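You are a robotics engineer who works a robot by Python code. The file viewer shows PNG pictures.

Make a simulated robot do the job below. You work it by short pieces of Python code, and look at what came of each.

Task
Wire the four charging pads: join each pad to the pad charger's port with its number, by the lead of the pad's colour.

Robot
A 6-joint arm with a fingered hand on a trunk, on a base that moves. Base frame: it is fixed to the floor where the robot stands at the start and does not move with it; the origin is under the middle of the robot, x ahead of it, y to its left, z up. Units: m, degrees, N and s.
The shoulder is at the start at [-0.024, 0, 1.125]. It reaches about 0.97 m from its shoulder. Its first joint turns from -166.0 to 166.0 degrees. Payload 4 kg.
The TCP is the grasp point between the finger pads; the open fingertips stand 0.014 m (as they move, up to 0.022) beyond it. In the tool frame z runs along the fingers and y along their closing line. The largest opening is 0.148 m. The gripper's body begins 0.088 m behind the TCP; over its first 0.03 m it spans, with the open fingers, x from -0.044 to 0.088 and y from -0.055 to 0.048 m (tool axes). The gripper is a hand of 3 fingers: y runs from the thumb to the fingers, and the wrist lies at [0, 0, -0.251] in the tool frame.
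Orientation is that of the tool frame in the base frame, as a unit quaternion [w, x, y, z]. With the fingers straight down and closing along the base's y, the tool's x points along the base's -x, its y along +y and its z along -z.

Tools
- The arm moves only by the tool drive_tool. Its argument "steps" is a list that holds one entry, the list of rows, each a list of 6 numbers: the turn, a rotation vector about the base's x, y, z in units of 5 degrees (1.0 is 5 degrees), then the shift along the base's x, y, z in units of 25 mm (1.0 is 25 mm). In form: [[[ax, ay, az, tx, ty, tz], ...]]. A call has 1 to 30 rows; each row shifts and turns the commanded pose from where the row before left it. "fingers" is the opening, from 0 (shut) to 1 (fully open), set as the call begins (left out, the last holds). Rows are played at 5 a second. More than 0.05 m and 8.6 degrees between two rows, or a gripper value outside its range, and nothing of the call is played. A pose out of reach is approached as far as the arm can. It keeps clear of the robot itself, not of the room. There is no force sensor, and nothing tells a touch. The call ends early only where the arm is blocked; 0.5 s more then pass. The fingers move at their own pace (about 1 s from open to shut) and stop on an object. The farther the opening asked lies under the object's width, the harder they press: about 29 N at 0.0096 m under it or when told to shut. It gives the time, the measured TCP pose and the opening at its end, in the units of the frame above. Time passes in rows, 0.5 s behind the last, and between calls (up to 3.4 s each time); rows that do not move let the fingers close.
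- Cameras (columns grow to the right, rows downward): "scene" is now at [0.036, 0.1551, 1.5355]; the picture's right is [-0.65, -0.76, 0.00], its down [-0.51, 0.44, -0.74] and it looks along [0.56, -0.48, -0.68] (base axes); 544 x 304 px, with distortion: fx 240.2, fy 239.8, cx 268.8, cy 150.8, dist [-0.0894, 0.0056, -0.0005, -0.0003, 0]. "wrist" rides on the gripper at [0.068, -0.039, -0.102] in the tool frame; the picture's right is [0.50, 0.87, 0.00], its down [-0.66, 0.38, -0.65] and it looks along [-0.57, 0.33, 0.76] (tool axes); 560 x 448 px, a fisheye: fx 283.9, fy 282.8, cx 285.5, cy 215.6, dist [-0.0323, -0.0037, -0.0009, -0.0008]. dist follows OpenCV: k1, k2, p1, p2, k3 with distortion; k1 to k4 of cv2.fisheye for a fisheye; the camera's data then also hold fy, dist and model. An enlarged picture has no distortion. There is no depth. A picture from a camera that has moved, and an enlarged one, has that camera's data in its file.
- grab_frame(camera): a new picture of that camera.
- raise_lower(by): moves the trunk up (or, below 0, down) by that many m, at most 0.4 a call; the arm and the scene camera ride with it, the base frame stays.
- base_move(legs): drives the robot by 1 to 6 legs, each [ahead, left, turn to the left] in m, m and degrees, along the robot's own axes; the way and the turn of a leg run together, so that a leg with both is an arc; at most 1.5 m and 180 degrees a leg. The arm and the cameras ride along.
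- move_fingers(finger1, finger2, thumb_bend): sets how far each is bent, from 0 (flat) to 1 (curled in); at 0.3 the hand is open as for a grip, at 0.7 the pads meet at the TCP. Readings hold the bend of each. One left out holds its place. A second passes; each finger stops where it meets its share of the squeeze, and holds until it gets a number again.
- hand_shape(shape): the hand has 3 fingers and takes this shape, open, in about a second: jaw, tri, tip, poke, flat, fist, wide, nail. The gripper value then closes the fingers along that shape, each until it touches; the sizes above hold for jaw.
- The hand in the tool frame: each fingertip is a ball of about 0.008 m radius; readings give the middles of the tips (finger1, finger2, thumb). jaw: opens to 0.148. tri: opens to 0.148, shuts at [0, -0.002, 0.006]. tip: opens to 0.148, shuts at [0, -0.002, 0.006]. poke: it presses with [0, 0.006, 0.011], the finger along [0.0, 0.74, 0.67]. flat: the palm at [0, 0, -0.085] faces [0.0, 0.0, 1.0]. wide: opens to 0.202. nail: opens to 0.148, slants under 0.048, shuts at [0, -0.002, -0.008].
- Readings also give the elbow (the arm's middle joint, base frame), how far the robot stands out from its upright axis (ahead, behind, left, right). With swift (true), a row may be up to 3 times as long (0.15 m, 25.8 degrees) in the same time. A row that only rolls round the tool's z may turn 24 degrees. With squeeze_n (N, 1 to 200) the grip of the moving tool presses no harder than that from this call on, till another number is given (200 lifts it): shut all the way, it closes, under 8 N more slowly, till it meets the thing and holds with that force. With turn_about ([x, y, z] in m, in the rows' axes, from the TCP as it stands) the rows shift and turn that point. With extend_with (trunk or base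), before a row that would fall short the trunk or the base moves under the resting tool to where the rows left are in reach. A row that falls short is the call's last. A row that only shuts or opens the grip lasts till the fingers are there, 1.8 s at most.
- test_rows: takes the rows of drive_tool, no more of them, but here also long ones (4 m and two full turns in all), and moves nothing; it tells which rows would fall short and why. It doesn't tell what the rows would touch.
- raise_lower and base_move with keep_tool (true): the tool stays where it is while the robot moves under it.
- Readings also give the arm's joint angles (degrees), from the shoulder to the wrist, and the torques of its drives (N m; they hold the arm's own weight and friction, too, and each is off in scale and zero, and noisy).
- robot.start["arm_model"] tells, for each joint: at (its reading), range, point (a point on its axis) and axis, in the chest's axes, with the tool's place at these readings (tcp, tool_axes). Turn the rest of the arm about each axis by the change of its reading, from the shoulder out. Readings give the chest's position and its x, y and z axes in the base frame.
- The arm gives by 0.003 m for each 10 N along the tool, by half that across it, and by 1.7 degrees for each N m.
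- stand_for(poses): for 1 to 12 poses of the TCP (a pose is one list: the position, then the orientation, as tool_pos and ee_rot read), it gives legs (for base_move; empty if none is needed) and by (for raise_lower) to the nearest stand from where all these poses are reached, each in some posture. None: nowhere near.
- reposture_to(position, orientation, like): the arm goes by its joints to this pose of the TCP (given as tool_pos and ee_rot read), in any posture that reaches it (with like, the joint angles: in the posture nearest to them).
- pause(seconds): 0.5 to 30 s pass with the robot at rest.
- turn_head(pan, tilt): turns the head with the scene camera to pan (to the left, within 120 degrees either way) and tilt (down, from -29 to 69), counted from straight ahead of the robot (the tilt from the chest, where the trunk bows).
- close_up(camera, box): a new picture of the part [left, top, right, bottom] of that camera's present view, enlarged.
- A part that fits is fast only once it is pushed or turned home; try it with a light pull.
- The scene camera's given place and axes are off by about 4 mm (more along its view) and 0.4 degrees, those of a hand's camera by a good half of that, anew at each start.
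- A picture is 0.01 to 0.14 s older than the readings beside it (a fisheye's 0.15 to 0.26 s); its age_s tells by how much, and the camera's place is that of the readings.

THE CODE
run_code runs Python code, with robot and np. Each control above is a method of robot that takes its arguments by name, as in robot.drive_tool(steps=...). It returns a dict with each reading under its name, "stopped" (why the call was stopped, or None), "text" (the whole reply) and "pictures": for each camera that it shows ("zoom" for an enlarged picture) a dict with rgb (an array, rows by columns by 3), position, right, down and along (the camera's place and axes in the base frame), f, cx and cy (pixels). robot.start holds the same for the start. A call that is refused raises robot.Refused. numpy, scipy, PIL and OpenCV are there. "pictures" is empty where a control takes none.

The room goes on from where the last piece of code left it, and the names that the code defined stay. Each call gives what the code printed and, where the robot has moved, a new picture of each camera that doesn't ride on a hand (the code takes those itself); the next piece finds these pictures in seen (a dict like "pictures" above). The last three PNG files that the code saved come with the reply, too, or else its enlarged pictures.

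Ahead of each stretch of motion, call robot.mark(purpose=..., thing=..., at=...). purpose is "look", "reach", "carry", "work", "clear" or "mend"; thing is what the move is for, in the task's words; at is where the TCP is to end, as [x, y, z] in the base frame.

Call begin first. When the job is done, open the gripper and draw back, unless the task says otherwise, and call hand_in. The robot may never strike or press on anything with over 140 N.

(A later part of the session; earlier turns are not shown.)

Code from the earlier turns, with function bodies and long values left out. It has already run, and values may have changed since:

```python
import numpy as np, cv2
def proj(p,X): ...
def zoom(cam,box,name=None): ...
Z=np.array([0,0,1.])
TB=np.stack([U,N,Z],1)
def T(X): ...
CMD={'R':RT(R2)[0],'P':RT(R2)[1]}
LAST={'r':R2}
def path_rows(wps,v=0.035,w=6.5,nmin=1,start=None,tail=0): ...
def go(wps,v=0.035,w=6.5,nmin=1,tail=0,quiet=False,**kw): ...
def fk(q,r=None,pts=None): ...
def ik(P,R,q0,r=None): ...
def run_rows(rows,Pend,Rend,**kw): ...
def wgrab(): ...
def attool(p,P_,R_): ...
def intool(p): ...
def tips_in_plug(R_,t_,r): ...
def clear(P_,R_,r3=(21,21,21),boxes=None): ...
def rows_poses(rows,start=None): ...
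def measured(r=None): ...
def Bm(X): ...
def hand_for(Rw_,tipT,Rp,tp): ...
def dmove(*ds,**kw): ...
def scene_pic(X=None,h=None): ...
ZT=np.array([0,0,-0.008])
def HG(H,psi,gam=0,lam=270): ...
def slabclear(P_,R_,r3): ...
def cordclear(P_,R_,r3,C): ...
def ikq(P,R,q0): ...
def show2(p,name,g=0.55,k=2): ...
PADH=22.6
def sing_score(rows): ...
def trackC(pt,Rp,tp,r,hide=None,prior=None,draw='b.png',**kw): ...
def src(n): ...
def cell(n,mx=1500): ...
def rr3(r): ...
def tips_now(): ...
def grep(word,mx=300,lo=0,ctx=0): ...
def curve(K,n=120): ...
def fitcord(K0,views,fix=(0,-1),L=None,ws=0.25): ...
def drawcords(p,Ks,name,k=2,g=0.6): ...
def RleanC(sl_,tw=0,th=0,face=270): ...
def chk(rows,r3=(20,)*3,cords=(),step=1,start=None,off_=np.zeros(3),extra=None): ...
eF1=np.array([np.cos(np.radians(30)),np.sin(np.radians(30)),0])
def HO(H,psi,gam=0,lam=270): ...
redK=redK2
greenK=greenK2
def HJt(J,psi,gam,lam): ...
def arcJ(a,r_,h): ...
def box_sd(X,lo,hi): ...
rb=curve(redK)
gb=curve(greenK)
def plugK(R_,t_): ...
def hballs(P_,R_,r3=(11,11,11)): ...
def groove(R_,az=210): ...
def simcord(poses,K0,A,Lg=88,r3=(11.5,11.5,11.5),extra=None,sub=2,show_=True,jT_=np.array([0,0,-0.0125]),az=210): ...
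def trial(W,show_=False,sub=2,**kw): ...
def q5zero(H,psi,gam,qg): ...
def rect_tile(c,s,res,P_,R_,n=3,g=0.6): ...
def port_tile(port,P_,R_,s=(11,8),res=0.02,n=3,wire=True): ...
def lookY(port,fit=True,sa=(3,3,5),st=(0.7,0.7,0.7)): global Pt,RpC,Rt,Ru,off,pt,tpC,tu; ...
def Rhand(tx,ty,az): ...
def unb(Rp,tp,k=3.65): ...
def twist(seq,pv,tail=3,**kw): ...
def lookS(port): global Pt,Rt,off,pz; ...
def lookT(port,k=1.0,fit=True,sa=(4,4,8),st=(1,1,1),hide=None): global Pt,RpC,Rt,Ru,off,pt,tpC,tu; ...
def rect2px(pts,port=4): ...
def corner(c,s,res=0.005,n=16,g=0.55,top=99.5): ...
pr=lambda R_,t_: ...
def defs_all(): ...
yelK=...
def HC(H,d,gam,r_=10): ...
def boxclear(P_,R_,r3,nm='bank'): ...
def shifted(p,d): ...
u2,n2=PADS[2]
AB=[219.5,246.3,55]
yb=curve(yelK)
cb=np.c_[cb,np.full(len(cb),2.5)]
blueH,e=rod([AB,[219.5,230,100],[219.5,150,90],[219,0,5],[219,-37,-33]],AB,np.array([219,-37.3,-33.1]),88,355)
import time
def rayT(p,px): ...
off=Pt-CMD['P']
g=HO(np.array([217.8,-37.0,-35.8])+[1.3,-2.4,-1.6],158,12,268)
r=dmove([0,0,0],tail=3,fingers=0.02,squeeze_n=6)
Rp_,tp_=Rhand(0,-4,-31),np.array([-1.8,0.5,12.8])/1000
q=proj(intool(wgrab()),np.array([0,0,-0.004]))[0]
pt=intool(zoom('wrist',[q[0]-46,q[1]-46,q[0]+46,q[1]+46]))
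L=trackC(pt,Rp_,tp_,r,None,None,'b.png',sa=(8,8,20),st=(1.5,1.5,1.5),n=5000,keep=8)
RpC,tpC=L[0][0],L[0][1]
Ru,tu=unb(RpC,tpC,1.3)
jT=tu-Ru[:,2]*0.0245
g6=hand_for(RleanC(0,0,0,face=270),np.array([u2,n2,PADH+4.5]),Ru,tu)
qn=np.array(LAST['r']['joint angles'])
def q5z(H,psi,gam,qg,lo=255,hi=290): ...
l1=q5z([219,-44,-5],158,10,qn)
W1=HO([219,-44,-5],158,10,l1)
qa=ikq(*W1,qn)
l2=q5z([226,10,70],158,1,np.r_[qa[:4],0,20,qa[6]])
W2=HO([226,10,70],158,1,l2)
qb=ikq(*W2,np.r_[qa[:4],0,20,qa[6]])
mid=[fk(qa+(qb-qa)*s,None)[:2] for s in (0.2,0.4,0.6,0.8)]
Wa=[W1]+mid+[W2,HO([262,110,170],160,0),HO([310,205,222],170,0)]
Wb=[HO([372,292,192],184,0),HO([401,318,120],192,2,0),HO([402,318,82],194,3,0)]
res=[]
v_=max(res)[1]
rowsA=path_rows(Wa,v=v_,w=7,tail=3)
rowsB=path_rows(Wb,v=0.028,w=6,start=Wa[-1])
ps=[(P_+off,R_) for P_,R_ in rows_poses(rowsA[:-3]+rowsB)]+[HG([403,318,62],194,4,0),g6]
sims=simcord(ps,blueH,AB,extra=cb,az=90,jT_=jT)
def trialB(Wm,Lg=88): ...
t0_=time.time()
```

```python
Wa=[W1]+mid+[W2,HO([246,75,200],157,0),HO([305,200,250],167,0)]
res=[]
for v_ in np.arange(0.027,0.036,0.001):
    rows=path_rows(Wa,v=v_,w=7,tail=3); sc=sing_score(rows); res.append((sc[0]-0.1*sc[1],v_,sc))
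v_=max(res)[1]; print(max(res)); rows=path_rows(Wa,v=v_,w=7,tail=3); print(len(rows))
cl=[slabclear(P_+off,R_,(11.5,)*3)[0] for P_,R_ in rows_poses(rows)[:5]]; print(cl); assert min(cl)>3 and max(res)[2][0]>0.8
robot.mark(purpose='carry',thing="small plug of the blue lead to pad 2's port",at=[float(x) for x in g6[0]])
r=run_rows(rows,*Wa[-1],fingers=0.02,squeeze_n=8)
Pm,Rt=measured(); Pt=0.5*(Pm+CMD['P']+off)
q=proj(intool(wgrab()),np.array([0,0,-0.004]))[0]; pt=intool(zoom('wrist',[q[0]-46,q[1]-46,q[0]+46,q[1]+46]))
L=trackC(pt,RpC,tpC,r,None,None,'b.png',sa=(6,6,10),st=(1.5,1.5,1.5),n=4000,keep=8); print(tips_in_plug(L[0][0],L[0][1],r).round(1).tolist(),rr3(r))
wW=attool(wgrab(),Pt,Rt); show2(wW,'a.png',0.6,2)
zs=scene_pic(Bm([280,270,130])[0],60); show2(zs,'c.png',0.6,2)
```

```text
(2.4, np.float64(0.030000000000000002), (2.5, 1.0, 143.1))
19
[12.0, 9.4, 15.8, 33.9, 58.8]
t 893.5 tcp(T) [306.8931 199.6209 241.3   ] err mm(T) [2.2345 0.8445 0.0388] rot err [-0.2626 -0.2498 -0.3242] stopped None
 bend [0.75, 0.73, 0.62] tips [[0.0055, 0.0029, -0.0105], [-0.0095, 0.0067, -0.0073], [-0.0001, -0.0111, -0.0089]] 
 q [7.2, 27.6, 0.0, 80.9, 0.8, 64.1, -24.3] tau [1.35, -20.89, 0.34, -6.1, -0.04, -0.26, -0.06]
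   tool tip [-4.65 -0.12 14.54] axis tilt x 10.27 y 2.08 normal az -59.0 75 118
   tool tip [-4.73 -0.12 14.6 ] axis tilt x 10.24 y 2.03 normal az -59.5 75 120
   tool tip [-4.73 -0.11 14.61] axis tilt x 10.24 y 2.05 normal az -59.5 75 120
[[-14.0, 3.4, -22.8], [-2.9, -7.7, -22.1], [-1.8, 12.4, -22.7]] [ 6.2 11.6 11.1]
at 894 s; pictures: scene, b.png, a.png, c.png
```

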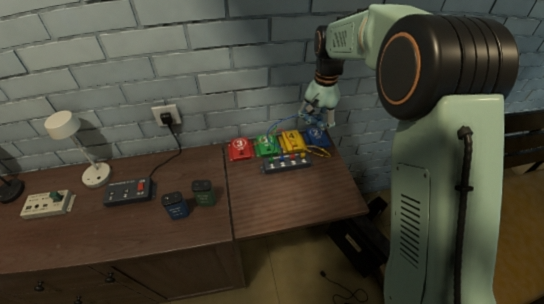

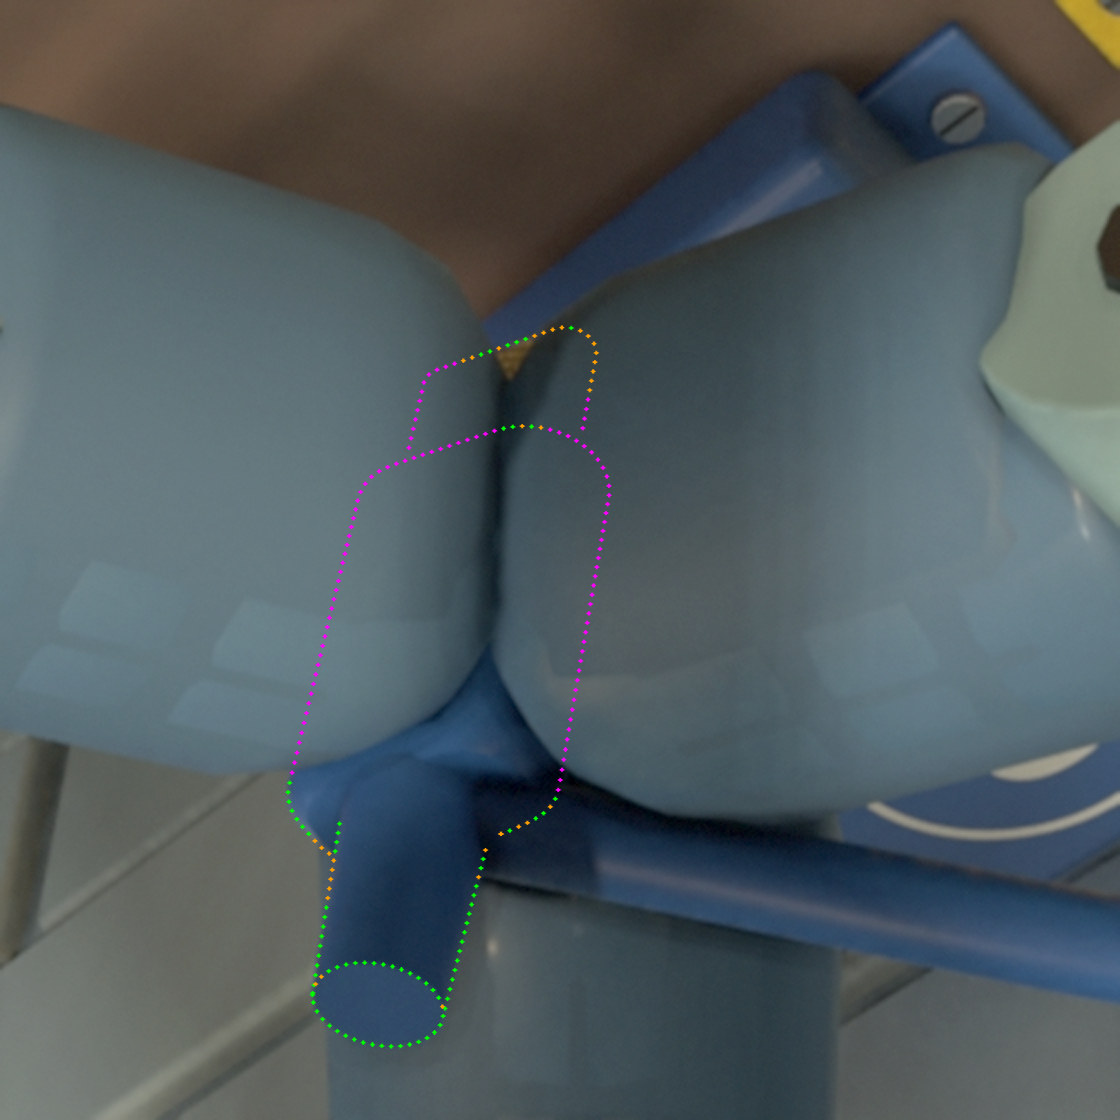

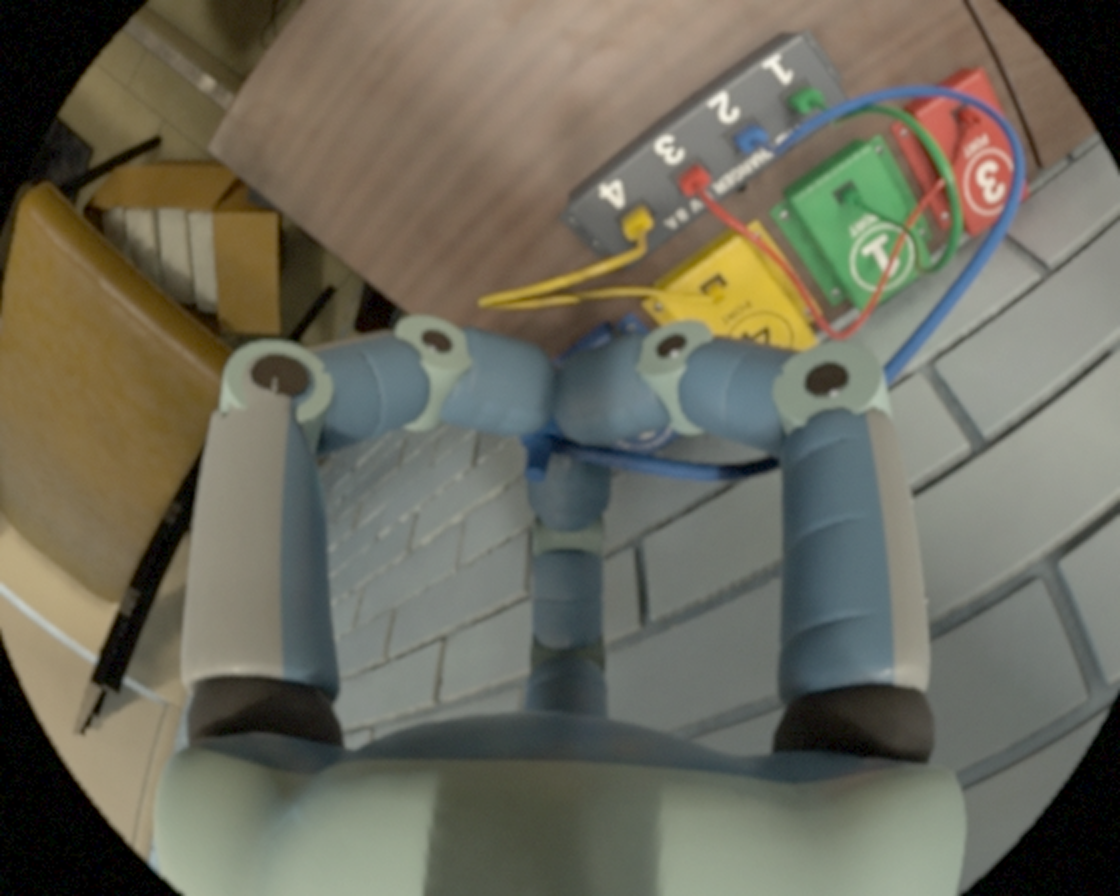

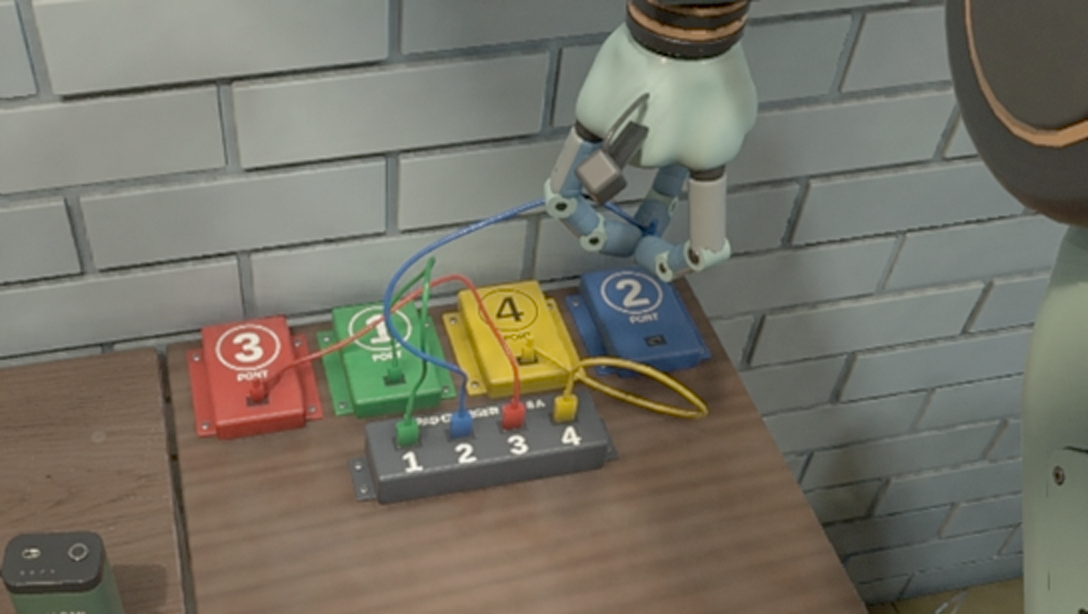

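```python
print(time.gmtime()[3:5])
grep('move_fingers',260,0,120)
e_=((Pm-CMD['P'])@CMD['R']*1000); tn=tips_now(); print((tn*1000).round(1).tolist(),e_.round(1))
```

```text
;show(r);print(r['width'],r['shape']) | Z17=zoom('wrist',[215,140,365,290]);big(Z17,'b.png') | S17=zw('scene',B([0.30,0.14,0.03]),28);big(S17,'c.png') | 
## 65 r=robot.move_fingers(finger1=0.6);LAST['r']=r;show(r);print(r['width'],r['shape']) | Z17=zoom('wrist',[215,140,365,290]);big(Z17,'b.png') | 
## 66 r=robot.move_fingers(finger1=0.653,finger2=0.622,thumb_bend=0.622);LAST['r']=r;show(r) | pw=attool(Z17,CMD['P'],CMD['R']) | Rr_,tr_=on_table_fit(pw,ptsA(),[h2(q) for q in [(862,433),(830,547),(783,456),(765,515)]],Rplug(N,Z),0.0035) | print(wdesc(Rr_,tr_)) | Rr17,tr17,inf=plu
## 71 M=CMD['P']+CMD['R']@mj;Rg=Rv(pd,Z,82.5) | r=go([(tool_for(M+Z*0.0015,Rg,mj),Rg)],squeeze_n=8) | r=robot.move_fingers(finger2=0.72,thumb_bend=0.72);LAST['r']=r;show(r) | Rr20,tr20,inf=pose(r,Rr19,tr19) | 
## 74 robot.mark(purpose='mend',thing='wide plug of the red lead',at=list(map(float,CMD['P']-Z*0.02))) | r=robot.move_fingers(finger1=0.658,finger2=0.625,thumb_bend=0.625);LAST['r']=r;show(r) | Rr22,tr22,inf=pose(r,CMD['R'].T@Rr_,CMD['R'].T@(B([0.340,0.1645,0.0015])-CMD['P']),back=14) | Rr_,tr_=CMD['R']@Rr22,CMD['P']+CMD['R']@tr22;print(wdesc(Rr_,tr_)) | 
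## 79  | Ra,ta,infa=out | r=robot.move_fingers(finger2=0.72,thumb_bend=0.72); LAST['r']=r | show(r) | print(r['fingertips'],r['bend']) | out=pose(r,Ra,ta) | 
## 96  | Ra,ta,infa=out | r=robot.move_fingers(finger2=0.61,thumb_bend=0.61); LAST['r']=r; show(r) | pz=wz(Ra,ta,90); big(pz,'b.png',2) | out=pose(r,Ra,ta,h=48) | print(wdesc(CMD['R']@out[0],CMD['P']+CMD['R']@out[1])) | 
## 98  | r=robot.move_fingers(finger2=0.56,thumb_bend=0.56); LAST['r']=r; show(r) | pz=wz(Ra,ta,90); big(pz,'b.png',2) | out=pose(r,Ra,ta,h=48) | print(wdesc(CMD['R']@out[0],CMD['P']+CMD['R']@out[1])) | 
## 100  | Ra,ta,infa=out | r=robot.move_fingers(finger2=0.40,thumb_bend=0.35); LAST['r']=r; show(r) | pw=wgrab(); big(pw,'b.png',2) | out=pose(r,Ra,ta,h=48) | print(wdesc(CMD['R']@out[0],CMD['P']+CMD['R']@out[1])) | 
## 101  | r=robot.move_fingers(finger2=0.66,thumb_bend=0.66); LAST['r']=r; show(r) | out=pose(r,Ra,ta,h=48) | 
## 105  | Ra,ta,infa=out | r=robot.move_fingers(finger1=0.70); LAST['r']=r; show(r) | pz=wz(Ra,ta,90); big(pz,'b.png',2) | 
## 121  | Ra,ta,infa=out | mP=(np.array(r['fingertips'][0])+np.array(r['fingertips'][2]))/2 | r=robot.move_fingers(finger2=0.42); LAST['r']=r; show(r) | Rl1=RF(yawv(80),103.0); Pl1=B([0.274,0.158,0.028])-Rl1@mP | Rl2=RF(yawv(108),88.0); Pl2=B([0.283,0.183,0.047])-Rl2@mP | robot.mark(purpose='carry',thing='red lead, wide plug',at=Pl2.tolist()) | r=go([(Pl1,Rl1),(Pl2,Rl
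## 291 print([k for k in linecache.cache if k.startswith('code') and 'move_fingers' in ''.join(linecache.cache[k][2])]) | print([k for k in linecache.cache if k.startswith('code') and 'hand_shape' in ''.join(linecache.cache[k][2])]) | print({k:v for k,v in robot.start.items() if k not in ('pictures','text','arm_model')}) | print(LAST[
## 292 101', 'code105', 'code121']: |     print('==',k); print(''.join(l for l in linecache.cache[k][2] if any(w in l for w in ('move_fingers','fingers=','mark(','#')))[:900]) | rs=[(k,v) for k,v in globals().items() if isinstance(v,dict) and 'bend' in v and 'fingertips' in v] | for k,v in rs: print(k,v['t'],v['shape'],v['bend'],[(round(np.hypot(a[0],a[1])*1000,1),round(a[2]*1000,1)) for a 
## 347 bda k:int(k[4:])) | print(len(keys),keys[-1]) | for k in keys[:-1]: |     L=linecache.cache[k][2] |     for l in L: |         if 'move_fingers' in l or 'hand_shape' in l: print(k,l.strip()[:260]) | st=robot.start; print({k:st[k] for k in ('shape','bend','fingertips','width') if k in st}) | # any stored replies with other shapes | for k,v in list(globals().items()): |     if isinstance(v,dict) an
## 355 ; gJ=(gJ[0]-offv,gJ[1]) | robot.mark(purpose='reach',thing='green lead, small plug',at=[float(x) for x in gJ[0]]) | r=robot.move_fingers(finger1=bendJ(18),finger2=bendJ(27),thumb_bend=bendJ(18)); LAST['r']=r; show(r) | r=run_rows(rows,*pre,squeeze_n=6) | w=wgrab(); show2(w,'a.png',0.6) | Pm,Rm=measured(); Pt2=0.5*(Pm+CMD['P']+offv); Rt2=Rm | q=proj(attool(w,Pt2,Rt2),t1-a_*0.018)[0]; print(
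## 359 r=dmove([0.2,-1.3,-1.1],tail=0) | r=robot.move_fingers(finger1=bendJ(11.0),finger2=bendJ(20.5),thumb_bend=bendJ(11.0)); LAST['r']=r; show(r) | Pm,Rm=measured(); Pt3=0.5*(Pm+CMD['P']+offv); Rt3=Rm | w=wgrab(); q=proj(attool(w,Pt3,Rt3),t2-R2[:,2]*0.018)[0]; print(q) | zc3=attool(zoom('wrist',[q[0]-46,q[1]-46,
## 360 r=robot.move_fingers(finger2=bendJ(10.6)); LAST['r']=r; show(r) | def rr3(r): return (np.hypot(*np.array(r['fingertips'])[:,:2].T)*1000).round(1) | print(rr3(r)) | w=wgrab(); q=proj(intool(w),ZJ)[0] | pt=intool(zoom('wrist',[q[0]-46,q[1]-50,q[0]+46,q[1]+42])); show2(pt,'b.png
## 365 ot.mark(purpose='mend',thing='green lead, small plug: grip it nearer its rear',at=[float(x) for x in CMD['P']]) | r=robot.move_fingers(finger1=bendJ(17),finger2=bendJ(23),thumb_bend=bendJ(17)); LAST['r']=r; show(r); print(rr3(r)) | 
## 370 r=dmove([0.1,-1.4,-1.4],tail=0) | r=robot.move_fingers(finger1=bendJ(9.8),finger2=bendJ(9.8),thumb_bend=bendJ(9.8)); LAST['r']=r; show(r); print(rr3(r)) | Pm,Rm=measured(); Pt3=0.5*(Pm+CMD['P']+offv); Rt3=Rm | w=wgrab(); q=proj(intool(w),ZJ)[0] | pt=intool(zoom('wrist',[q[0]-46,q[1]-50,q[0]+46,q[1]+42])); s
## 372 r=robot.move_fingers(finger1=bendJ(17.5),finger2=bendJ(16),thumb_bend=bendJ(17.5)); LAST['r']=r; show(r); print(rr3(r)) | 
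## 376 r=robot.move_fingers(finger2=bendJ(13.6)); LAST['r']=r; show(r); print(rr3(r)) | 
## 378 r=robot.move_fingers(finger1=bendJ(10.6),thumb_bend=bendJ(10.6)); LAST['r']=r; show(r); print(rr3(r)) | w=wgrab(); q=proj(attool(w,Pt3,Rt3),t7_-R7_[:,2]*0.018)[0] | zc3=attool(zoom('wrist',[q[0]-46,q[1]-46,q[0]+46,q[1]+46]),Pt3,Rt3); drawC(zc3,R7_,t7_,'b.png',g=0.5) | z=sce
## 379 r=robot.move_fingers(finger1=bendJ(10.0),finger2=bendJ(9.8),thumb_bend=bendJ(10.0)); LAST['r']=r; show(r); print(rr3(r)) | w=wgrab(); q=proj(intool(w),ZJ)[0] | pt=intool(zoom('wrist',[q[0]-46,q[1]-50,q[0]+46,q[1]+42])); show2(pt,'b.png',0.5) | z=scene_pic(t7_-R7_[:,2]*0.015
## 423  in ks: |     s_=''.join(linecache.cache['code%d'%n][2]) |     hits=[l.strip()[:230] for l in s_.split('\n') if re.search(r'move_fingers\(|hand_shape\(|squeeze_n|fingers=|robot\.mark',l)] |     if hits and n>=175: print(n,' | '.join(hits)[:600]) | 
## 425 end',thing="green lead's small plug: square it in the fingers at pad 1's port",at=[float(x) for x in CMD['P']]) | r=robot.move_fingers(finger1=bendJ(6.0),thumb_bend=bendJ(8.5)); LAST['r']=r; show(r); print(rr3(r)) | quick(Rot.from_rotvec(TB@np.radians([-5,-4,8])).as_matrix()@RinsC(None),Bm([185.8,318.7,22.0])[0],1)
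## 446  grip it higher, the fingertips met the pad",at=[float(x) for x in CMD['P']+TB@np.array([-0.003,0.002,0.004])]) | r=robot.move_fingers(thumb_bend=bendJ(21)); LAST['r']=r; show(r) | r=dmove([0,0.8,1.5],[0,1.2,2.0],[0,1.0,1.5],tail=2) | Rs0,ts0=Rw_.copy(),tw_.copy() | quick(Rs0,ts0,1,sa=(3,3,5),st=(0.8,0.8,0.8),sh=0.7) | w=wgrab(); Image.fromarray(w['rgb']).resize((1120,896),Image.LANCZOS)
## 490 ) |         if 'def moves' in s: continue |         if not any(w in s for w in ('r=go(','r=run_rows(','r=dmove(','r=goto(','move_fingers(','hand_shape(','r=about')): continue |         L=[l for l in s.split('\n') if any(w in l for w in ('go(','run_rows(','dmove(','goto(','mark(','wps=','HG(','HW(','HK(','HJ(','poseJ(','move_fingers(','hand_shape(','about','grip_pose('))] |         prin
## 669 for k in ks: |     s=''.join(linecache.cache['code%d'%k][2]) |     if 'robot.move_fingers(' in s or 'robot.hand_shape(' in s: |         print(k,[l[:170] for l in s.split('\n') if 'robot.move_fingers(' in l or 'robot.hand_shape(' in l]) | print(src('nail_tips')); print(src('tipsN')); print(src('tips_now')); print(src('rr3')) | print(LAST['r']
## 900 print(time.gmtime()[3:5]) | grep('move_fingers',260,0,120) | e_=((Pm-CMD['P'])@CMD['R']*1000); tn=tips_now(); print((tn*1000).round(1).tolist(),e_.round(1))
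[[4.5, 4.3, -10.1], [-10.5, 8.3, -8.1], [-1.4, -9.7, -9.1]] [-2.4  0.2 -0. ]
at 894 s; pictures: scene
```

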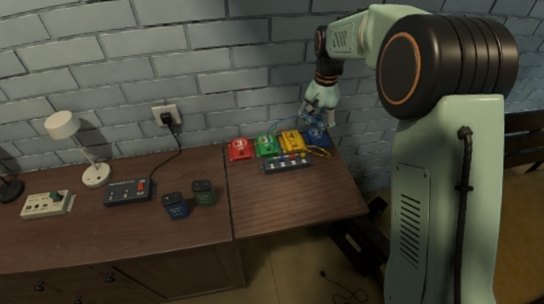

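```python
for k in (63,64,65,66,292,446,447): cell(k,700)
rs=[(k,v) for k,v in globals().items() if isinstance(v,dict) and 'bend' in v and 'fingertips' in v]
for k,v in rs: print(k,v.get('t'),v.get('shape'),v['bend'],[(round(np.hypot(a[0],a[1])*1000,1),round(a[2]*1000,1)) for a in v['fingertips']])
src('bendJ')
print(LAST['r']['text'])
```

```text
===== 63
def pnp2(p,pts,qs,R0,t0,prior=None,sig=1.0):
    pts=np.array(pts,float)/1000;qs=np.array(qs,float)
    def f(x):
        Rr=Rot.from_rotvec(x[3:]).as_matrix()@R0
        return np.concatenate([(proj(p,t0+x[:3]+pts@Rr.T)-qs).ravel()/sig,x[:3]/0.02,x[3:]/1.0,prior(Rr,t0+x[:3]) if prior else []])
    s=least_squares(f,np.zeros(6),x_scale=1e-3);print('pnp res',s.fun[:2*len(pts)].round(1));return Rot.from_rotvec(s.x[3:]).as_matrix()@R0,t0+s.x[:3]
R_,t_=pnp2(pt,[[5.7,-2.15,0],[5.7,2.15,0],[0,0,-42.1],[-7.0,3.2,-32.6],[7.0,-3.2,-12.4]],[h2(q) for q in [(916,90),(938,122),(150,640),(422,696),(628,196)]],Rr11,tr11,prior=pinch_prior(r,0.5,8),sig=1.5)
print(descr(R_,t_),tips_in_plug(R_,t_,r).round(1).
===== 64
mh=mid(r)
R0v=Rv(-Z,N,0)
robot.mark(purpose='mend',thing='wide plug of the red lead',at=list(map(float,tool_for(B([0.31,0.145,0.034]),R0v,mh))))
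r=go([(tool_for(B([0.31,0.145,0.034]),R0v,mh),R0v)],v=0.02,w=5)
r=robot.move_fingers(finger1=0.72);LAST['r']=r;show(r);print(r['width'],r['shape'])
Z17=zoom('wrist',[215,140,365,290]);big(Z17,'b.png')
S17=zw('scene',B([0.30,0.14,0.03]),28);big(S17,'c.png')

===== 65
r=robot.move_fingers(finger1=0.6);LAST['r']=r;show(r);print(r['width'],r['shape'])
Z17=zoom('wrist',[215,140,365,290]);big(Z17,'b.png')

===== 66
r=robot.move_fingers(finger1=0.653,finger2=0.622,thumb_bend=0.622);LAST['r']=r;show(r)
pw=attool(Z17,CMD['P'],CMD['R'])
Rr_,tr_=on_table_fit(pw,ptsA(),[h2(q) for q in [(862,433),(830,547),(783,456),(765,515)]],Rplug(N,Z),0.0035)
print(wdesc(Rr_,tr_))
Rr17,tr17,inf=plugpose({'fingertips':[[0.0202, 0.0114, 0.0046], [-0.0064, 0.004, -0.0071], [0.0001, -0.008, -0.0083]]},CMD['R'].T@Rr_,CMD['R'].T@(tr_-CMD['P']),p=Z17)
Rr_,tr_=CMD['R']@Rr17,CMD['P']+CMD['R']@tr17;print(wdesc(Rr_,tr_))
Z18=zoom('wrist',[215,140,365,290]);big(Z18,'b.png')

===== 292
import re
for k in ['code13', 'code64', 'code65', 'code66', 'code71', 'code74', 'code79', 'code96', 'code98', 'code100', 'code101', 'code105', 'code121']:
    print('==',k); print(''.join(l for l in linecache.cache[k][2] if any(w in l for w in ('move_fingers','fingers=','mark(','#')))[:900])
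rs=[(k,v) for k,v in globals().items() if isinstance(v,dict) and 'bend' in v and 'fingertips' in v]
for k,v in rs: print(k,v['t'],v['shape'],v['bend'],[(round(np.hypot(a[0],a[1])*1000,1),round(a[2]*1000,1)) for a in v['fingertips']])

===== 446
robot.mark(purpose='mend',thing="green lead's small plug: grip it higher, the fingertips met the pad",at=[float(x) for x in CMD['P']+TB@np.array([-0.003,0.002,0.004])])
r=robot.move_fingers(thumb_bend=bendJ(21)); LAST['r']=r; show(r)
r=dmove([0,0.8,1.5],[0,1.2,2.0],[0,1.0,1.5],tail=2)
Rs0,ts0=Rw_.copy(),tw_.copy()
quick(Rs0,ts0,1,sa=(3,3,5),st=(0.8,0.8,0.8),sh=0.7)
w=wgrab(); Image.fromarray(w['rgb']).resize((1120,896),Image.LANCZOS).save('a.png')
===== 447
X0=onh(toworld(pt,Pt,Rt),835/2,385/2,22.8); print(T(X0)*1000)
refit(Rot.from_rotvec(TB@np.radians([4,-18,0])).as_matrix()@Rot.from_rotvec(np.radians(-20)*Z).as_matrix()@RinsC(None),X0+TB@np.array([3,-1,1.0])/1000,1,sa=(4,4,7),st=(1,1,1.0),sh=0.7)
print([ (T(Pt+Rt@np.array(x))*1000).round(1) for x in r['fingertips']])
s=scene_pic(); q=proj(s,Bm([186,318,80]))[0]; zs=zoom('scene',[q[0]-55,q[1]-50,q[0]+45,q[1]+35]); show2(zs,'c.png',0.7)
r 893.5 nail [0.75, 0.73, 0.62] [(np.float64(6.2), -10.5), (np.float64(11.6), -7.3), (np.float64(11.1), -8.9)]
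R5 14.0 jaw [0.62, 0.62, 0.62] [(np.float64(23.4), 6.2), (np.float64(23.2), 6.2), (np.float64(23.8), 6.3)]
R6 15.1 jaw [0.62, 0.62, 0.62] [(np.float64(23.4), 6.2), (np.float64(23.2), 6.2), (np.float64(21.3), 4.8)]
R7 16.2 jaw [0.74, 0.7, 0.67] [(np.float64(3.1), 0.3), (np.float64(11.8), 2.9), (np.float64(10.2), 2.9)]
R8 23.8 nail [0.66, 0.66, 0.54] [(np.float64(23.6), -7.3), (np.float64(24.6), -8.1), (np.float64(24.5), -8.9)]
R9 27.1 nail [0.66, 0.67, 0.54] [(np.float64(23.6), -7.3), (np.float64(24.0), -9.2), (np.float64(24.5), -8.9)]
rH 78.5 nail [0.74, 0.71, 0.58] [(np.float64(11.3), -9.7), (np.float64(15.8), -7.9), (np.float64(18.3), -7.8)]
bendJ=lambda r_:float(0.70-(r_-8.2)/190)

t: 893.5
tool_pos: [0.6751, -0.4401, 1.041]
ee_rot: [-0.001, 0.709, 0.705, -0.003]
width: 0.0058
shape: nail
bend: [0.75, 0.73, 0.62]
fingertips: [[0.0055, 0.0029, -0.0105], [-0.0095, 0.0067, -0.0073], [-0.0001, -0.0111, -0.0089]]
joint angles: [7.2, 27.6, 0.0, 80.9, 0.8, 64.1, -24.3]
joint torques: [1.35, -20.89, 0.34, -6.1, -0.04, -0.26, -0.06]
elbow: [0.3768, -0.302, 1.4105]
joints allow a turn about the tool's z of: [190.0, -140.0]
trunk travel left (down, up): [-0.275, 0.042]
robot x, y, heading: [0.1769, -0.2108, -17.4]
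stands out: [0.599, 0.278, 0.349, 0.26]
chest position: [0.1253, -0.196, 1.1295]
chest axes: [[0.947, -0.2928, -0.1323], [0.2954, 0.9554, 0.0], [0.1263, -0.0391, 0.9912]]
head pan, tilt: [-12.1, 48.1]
at 894 s; pictures: none, as the robot has not moved
```

```python
RpC,tpC=L[0][0],L[0][1]; Ru,tu=unb(RpC,tpC,1.3); jT=tu-Ru[:,2]*0.0245
Jn=T(Pt+Rt@jT)*1000; print(Jn)
wp=[(600,457),(660,466),(720,471),(775,463),(895,368),(940,315),(985,255),(1012,205),(1019,165),(1005,125),(970,100),(925,92),(875,100),(830,118),(790,142)]
sp=[(463,378),(440,365),(412,350),(393,328),(387,303),(395,277),(420,253),(460,233),(505,215),(543,202),(612,207),(635,222)]
K0=np.array([AB,[212,247,95],[185,245,130],[170,245,180],[185,250,235],[225,248,270],[270,232,275],Jn],float)
blueR=fitcord(K0,[(wW,wp,1.0),(zs,sp,2.0)],L=355,ws=0.1); print(blueR.round(0).tolist())
drawcords(wW,[blueR,greenK,redK,yelK],'a.png',g=0.8); drawcords(zs,[blueR,greenK,redK,yelK],'c.png',g=0.8)
print(np.round(greenK).tolist(),np.round(redK).tolist())
```

```text
[314.2753 200.9526 252.3514]
len 358.0 cost 8.5
[[220.0, 246.0, 55.0], [216.0, 238.0, 105.0], [188.0, 225.0, 145.0], [161.0, 228.0, 187.0], [183.0, 235.0, 229.0], [234.0, 240.0, 246.0], [269.0, 229.0, 266.0], [314.0, 201.0, 252.0]]
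[[180.0, 246.0, 64.0], [182.0, 240.0, 99.0], [182.0, 224.0, 131.0], [183.0, 217.0, 165.0], [183.0, 226.0, 199.0], [193.0, 259.0, 197.0], [199.0, 285.0, 176.0], [197.0, 304.0, 146.0], [186.0, 318.0, 115.0], [181.0, 323.0, 83.0], [186.0, 319.0, 48.0]] [[79.0, 318.0, 40.0], [100.0, 343.0, 30.0], [130.0, 356.0, 25.0], [161.0, 356.0, 39.0], [192.0, 367.0, 51.0], [221.0, 373.0, 66.0], [244.0, 356.0, 85.0], [249.0, 324.0, 96.0], [249.0, 290.0, 103.0], [256.0, 258.0, 96.0], [260.0, 246.0, 64.0]]
at 894 s; pictures: a.png, c.png
```

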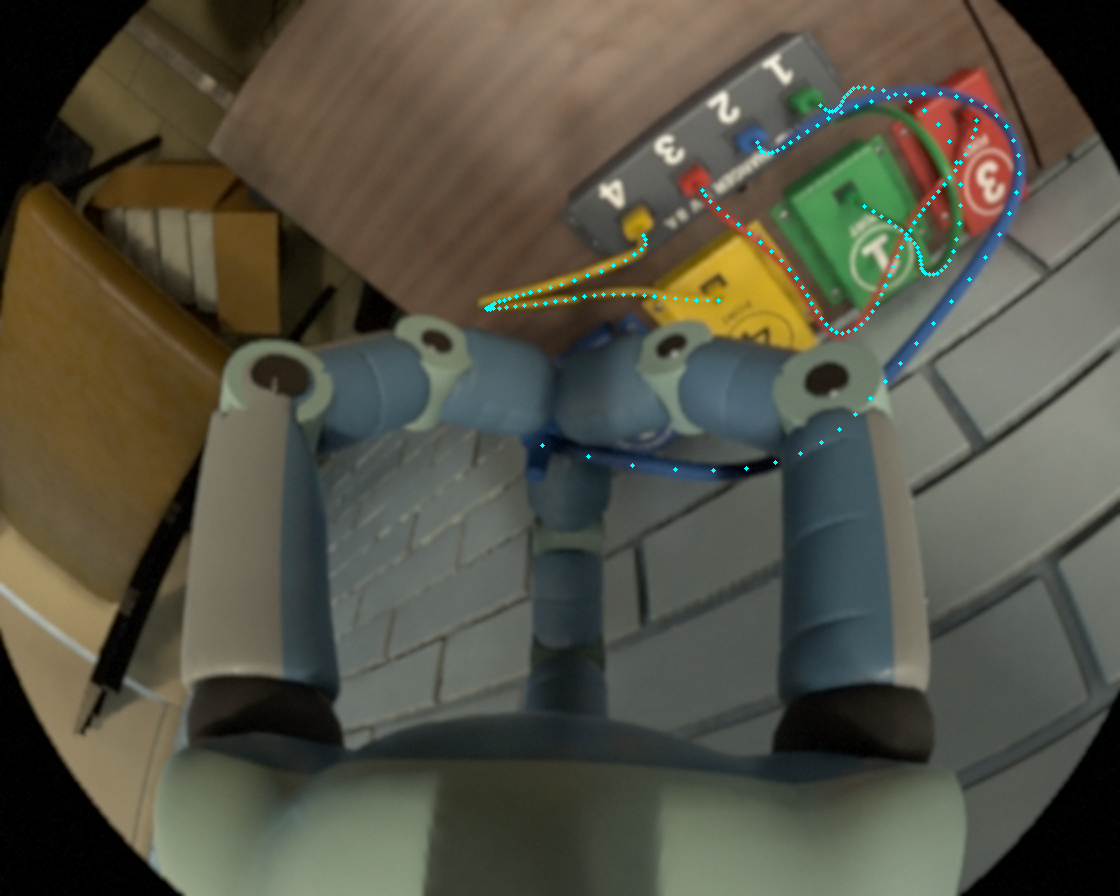

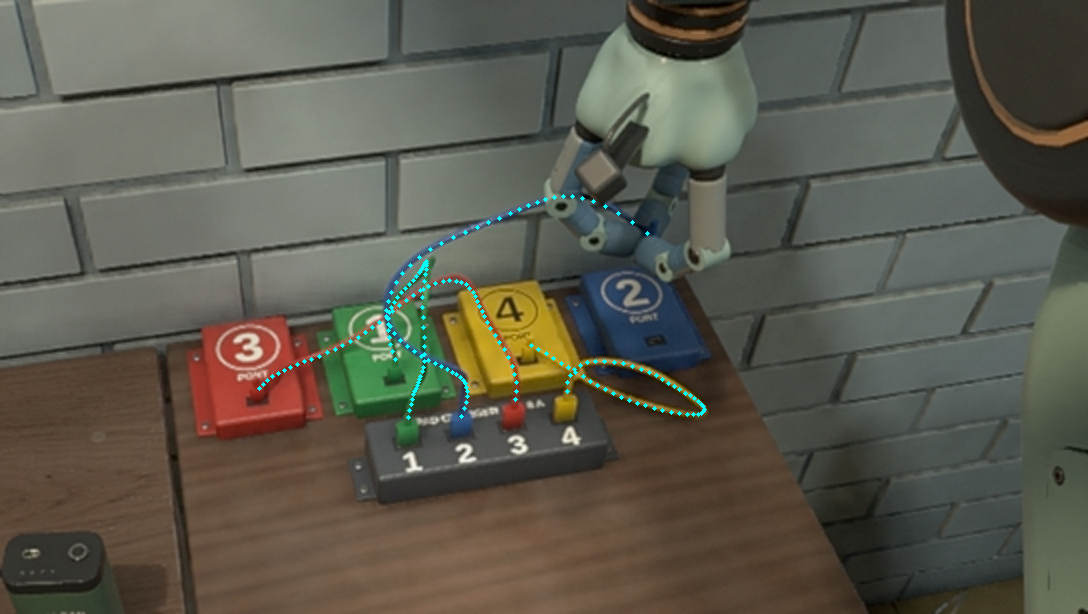

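```python
g6=hand_for(RleanC(0,0,0,face=270),np.array([u2,n2,PADH+4.5]),Ru,tu); print(T(g6[0]+g6[1]@ZT)*1000,(g6[1]@eF1)@TB,g6[1][:,2]@TB)
print(ik(*g6,np.r_[18,68,0,38,0,68,-44]),clear(*g6,(11,)*3),cordclear(*g6,(11,)*3,curve(yelK)))
g5=(g6[0]+Z*0.035,g6[1])
Wb=[HO([365,208,252],168,1,180),HO([400,250,222],172,3,180),HO([402,305,150],177,7,185),(g5[0]-off,g5[1])]
rowsB=path_rows(Wb,v=0.028,w=6); chk(rowsB,(11,)*3,[yelK,redK],off_=off,step=2)
C_=curve(blueR); s_=np.r_[0,np.cumsum(np.linalg.norm(np.diff(C_,axis=0),axis=1))]; X0=np.array([np.interp(np.linspace(0,s_[-1],37),s_,C_[:,k]) for k in range(3)]).T; X0[:,1]-=8*np.exp(-((np.arange(37)-11)/5.)**2)
ps=[(Pt,Rt)]+[(P_+off,R_) for P_,R_ in rows_poses(rowsB)]+[g6]
sm=simcord(ps,X0,AB,extra=cb,az=90,jT_=jT,Lg=95); print(sm[-1][::3].round(0).astype(int).tolist())
print(' grn',[int(np.linalg.norm(X[:,None]-gb[None],axis=2).min()) for X in sm])
```

```text
[396.2592 316.5912  47.5594] [-0.9839 -0.0169 -0.1726] [ 0.157   0.0287 -0.986 ]
(array([ 10.1,  61.9,   0. ,  49.7,  -9. ,  56.9, -36.7]), 0.0) {'pad2': (14.5, 0), 'table': 37.1} (10.7, 62)
[316. 201. 250.] {'table': 241.7} [(133.8, 19), (159.0, 5)] [  8.  28.   0.  81.   1.  64. -26.] 
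[362. 212. 249.] {'table': 239.8} [(133.8, 0), (168.5, 5)] [ 12.  30.   0.  76.   1.  66. -31.] 
[394. 244. 225.] {'table': 216.2} [(119.1, 5), (159.2, 5)] [ 14.  38.   0.  67.  -1.  67. -35.] 
[401. 277. 186.] {'table': 176.9} [(95.4, 5), (135.4, 5)] [ 13.  46.   0.  58.  -3.  67. -36.] 
[401. 305. 142.] {'table': 131.9} [(83.5, 5), (107.5, 12)] [ 12.  54.   0.  51.  -6.  66. -37.] 
[399. 311. 116.] {'table': 106.0} [(75.5, 43), (92.3, 12)] [ 11.  56.   0.  51.  -7.  63. -37.] 
[397. 315.  93.] {'table': 82.7} [(53.8, 62), (82.1, 12)] [ 10.  58.   0.  51.  -8.  60. -37.] 
[396. 316.  83.] {'table': 72.1} [(42.9, 62), (79.1, 12)] [ 10.  58.   0.  51.  -9.  59. -37.] 
rows 12 bad 0
[314. 201. 252.] bulge [177. 213. 225.] end az 51 el 36 kink 7 clear -0.1 134 E 10.0
[324. 203. 253.] bulge [191. 214. 238.] end az 51 el 36 kink 6 clear -0.1 9 E 9.9
[347. 206. 254.] bulge [281. 333. 191.] end az 94 el -3 kink 3 clear 9.0 19 E 9.0
[371. 213. 251.] bulge [295. 332. 185.] end az 93 el -3 kink 3 clear 9.2 19 E 8.7
[388. 228. 242.] bulge [302. 337. 175.] end az 93 el -3 kink 4 clear 9.4 19 E 8.5
[402. 246. 228.] bulge [302. 345. 165.] end az 91 el -3 kink 4 clear 10.0 19 E 8.2
[408. 263. 211.] bulge [298. 355. 154.] end az 88 el -3 kink 4 clear 10.7 19 E 7.9
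[409. 279. 190.] bulge [291. 365. 142.] end az 87 el -3 kink 4 clear 11.2 19 E 7.6
[409. 296. 169.] bulge [284. 373. 128.] end az 87 el -3 kink 4 clear 11.4 19 E 7.2
[409. 307. 146.] bulge [278. 378. 114.] end az 86 el -3 kink 3 clear 11.5 19 E 6.9
[407. 314. 120.] bulge [273. 381. 101.] end az 86 el -3 kink 3 clear 11.5 19 E 6.4
[404. 318.  97.] bulge [269. 383.  89.] end az 86 el -3 kink 3 clear 11.6 19 E 6.0
[403. 319.  87.] bulge [267. 383.  84.] end az 86 el -3 kink 3 clear 9.0 95 E 5.9
[403. 319.  52.] bulge [268. 382.  68.] end az 86 el -3 kink 3 clear -0.0 95 E 5.2
[[220, 246, 55], [219, 256, 83], [220, 279, 100], [223, 308, 105], [230, 336, 99], [242, 360, 88], [261, 378, 73], [285, 387, 59], [312, 388, 49], [340, 379, 44], [365, 364, 44], [386, 343, 47], [404, 319, 51]]
 grn [4, 3, 34, 38, 39, 39, 38, 38, 36, 35, 34, 34, 34, 38]
at 894 s; pictures: none, as the robot has not moved
```

```python
z_=scene_pic(Bm([185,230,160])[0],22); show2(z_,'c.png',0.7,2)
z2_=zoom('wrist',[385,20,525,160]); show2(z2_,'a.png',0.7,2)
```

```text
at 894 s; pictures: c.png, a.png
```

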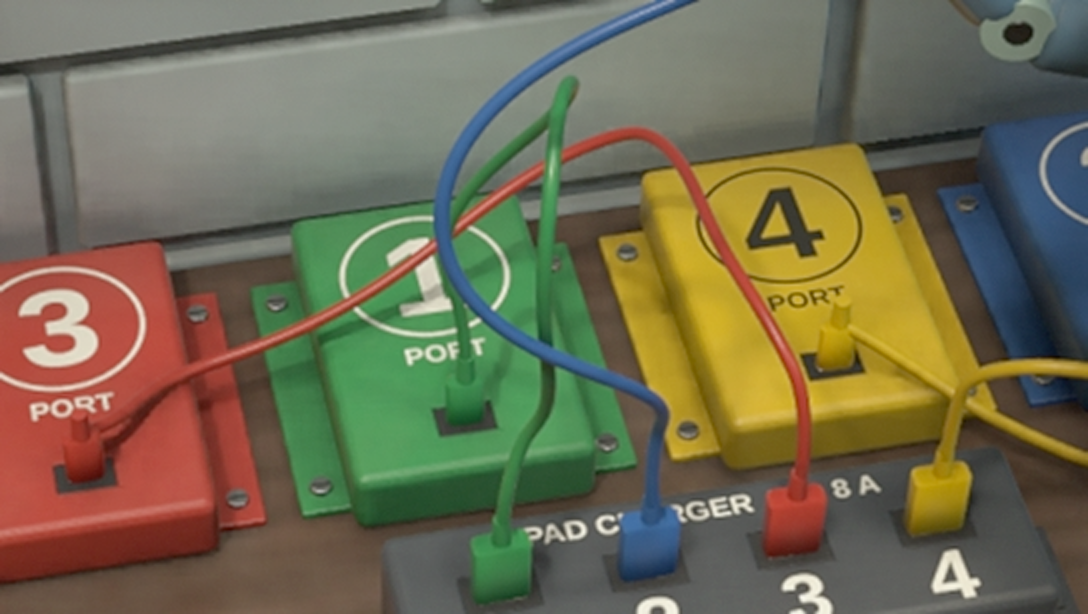

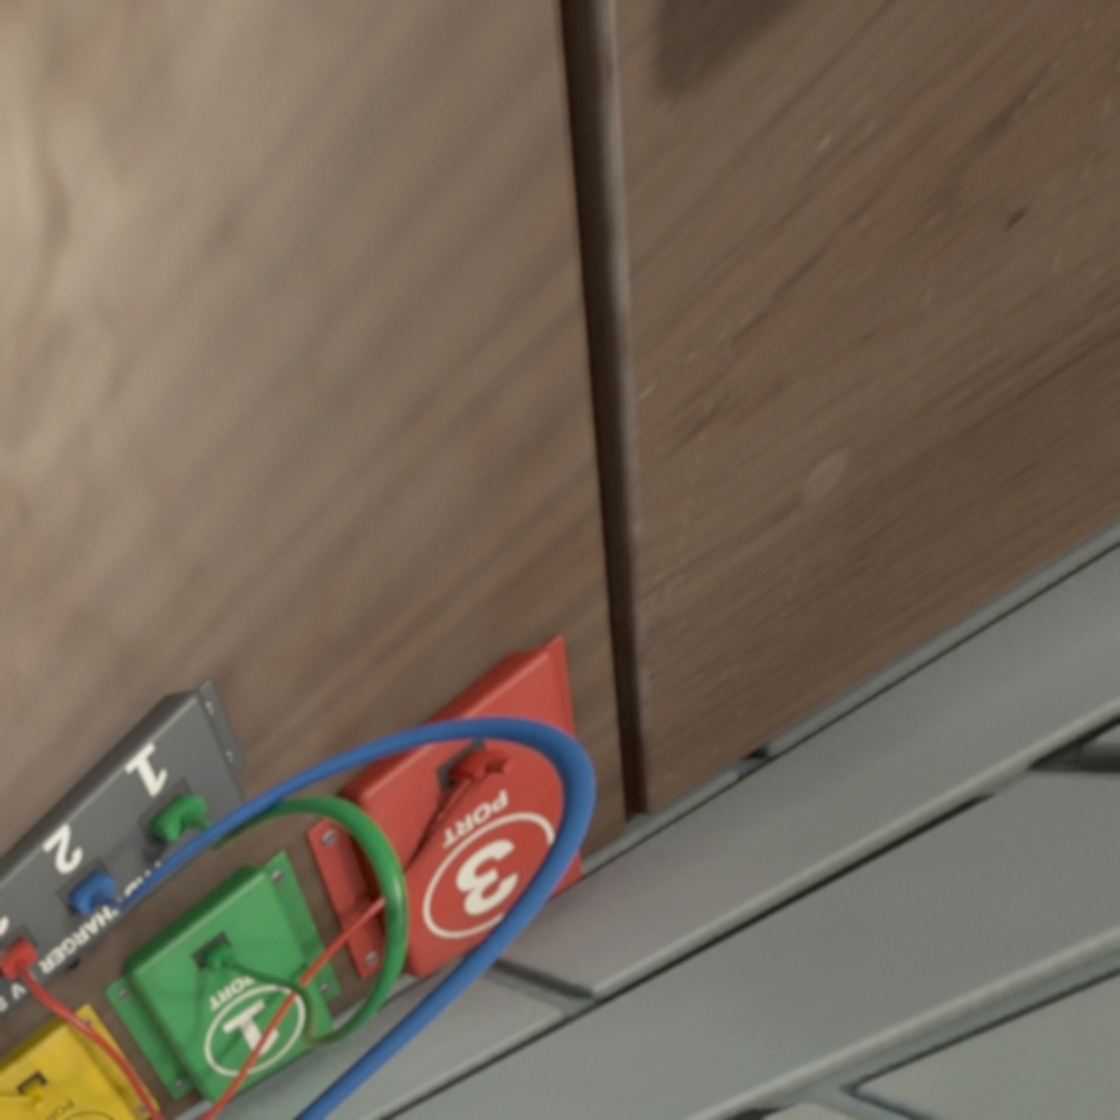

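```python
rowsB=path_rows(Wb,v=0.026,w=6,tail=3)
r=run_rows(rowsB,*Wb[-1]); TAU0=r['joint torques']
Pm,Rt=measured(); Pt=0.5*(Pm+CMD['P']+off)
q=proj(intool(wgrab()),np.array([0,0,-0.004]))[0]; pt=intool(zoom('wrist',[q[0]-46,q[1]-46,q[0]+46,q[1]+46]))
L=trackC(pt,RpC,tpC,r,None,None,'b.png',sa=(6,6,10),st=(1.5,1.5,1.5),n=4000,keep=8); print(tips_in_plug(L[0][0],L[0][1],r).round(1).tolist(),rr3(r))
wW=attool(wgrab(),Pt,Rt); show2(wW,'a.png',0.7,2)
zs=scene_pic(Bm([300,290,80])[0],45); show2(zs,'c.png',0.6,2)
```

```text
t 896.8 tcp(T) [397.685 318.563  74.5  ] err mm(T) [0.5107 2.9659 0.5671] rot err [-0.1108  0.1704 -0.1778] stopped None
 bend [0.76, 0.73, 0.62] tips [[0.0055, 0.0029, -0.0105], [-0.0095, 0.0067, -0.0073], [-0.0001, -0.0111, -0.0089]] 
 q [10.1, 59.5, 0.0, 48.8, -8.6, 60.5, -37.1] tau [2.11, -26.59, 0.44, -6.29, -0.18, -0.32, -0.17]
   tool tip [-4.98  0.23 14.87] axis tilt x 11.02 y 3.07 normal az -56.4 77 117
   tool tip [-4.97  0.22 14.83] axis tilt x 10.94 y 3.09 normal az -56.2 76 119
   tool tip [-4.92  0.25 14.84] axis tilt x 11.07 y 3.15 normal az -56.2 75 118
[[-14.4, 4.3, -22.8], [-3.8, -7.2, -22.3], [-1.8, 12.8, -23.0]] [ 6.2 11.6 11.1]
at 897 s; pictures: scene, b.png, a.png, c.png
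```

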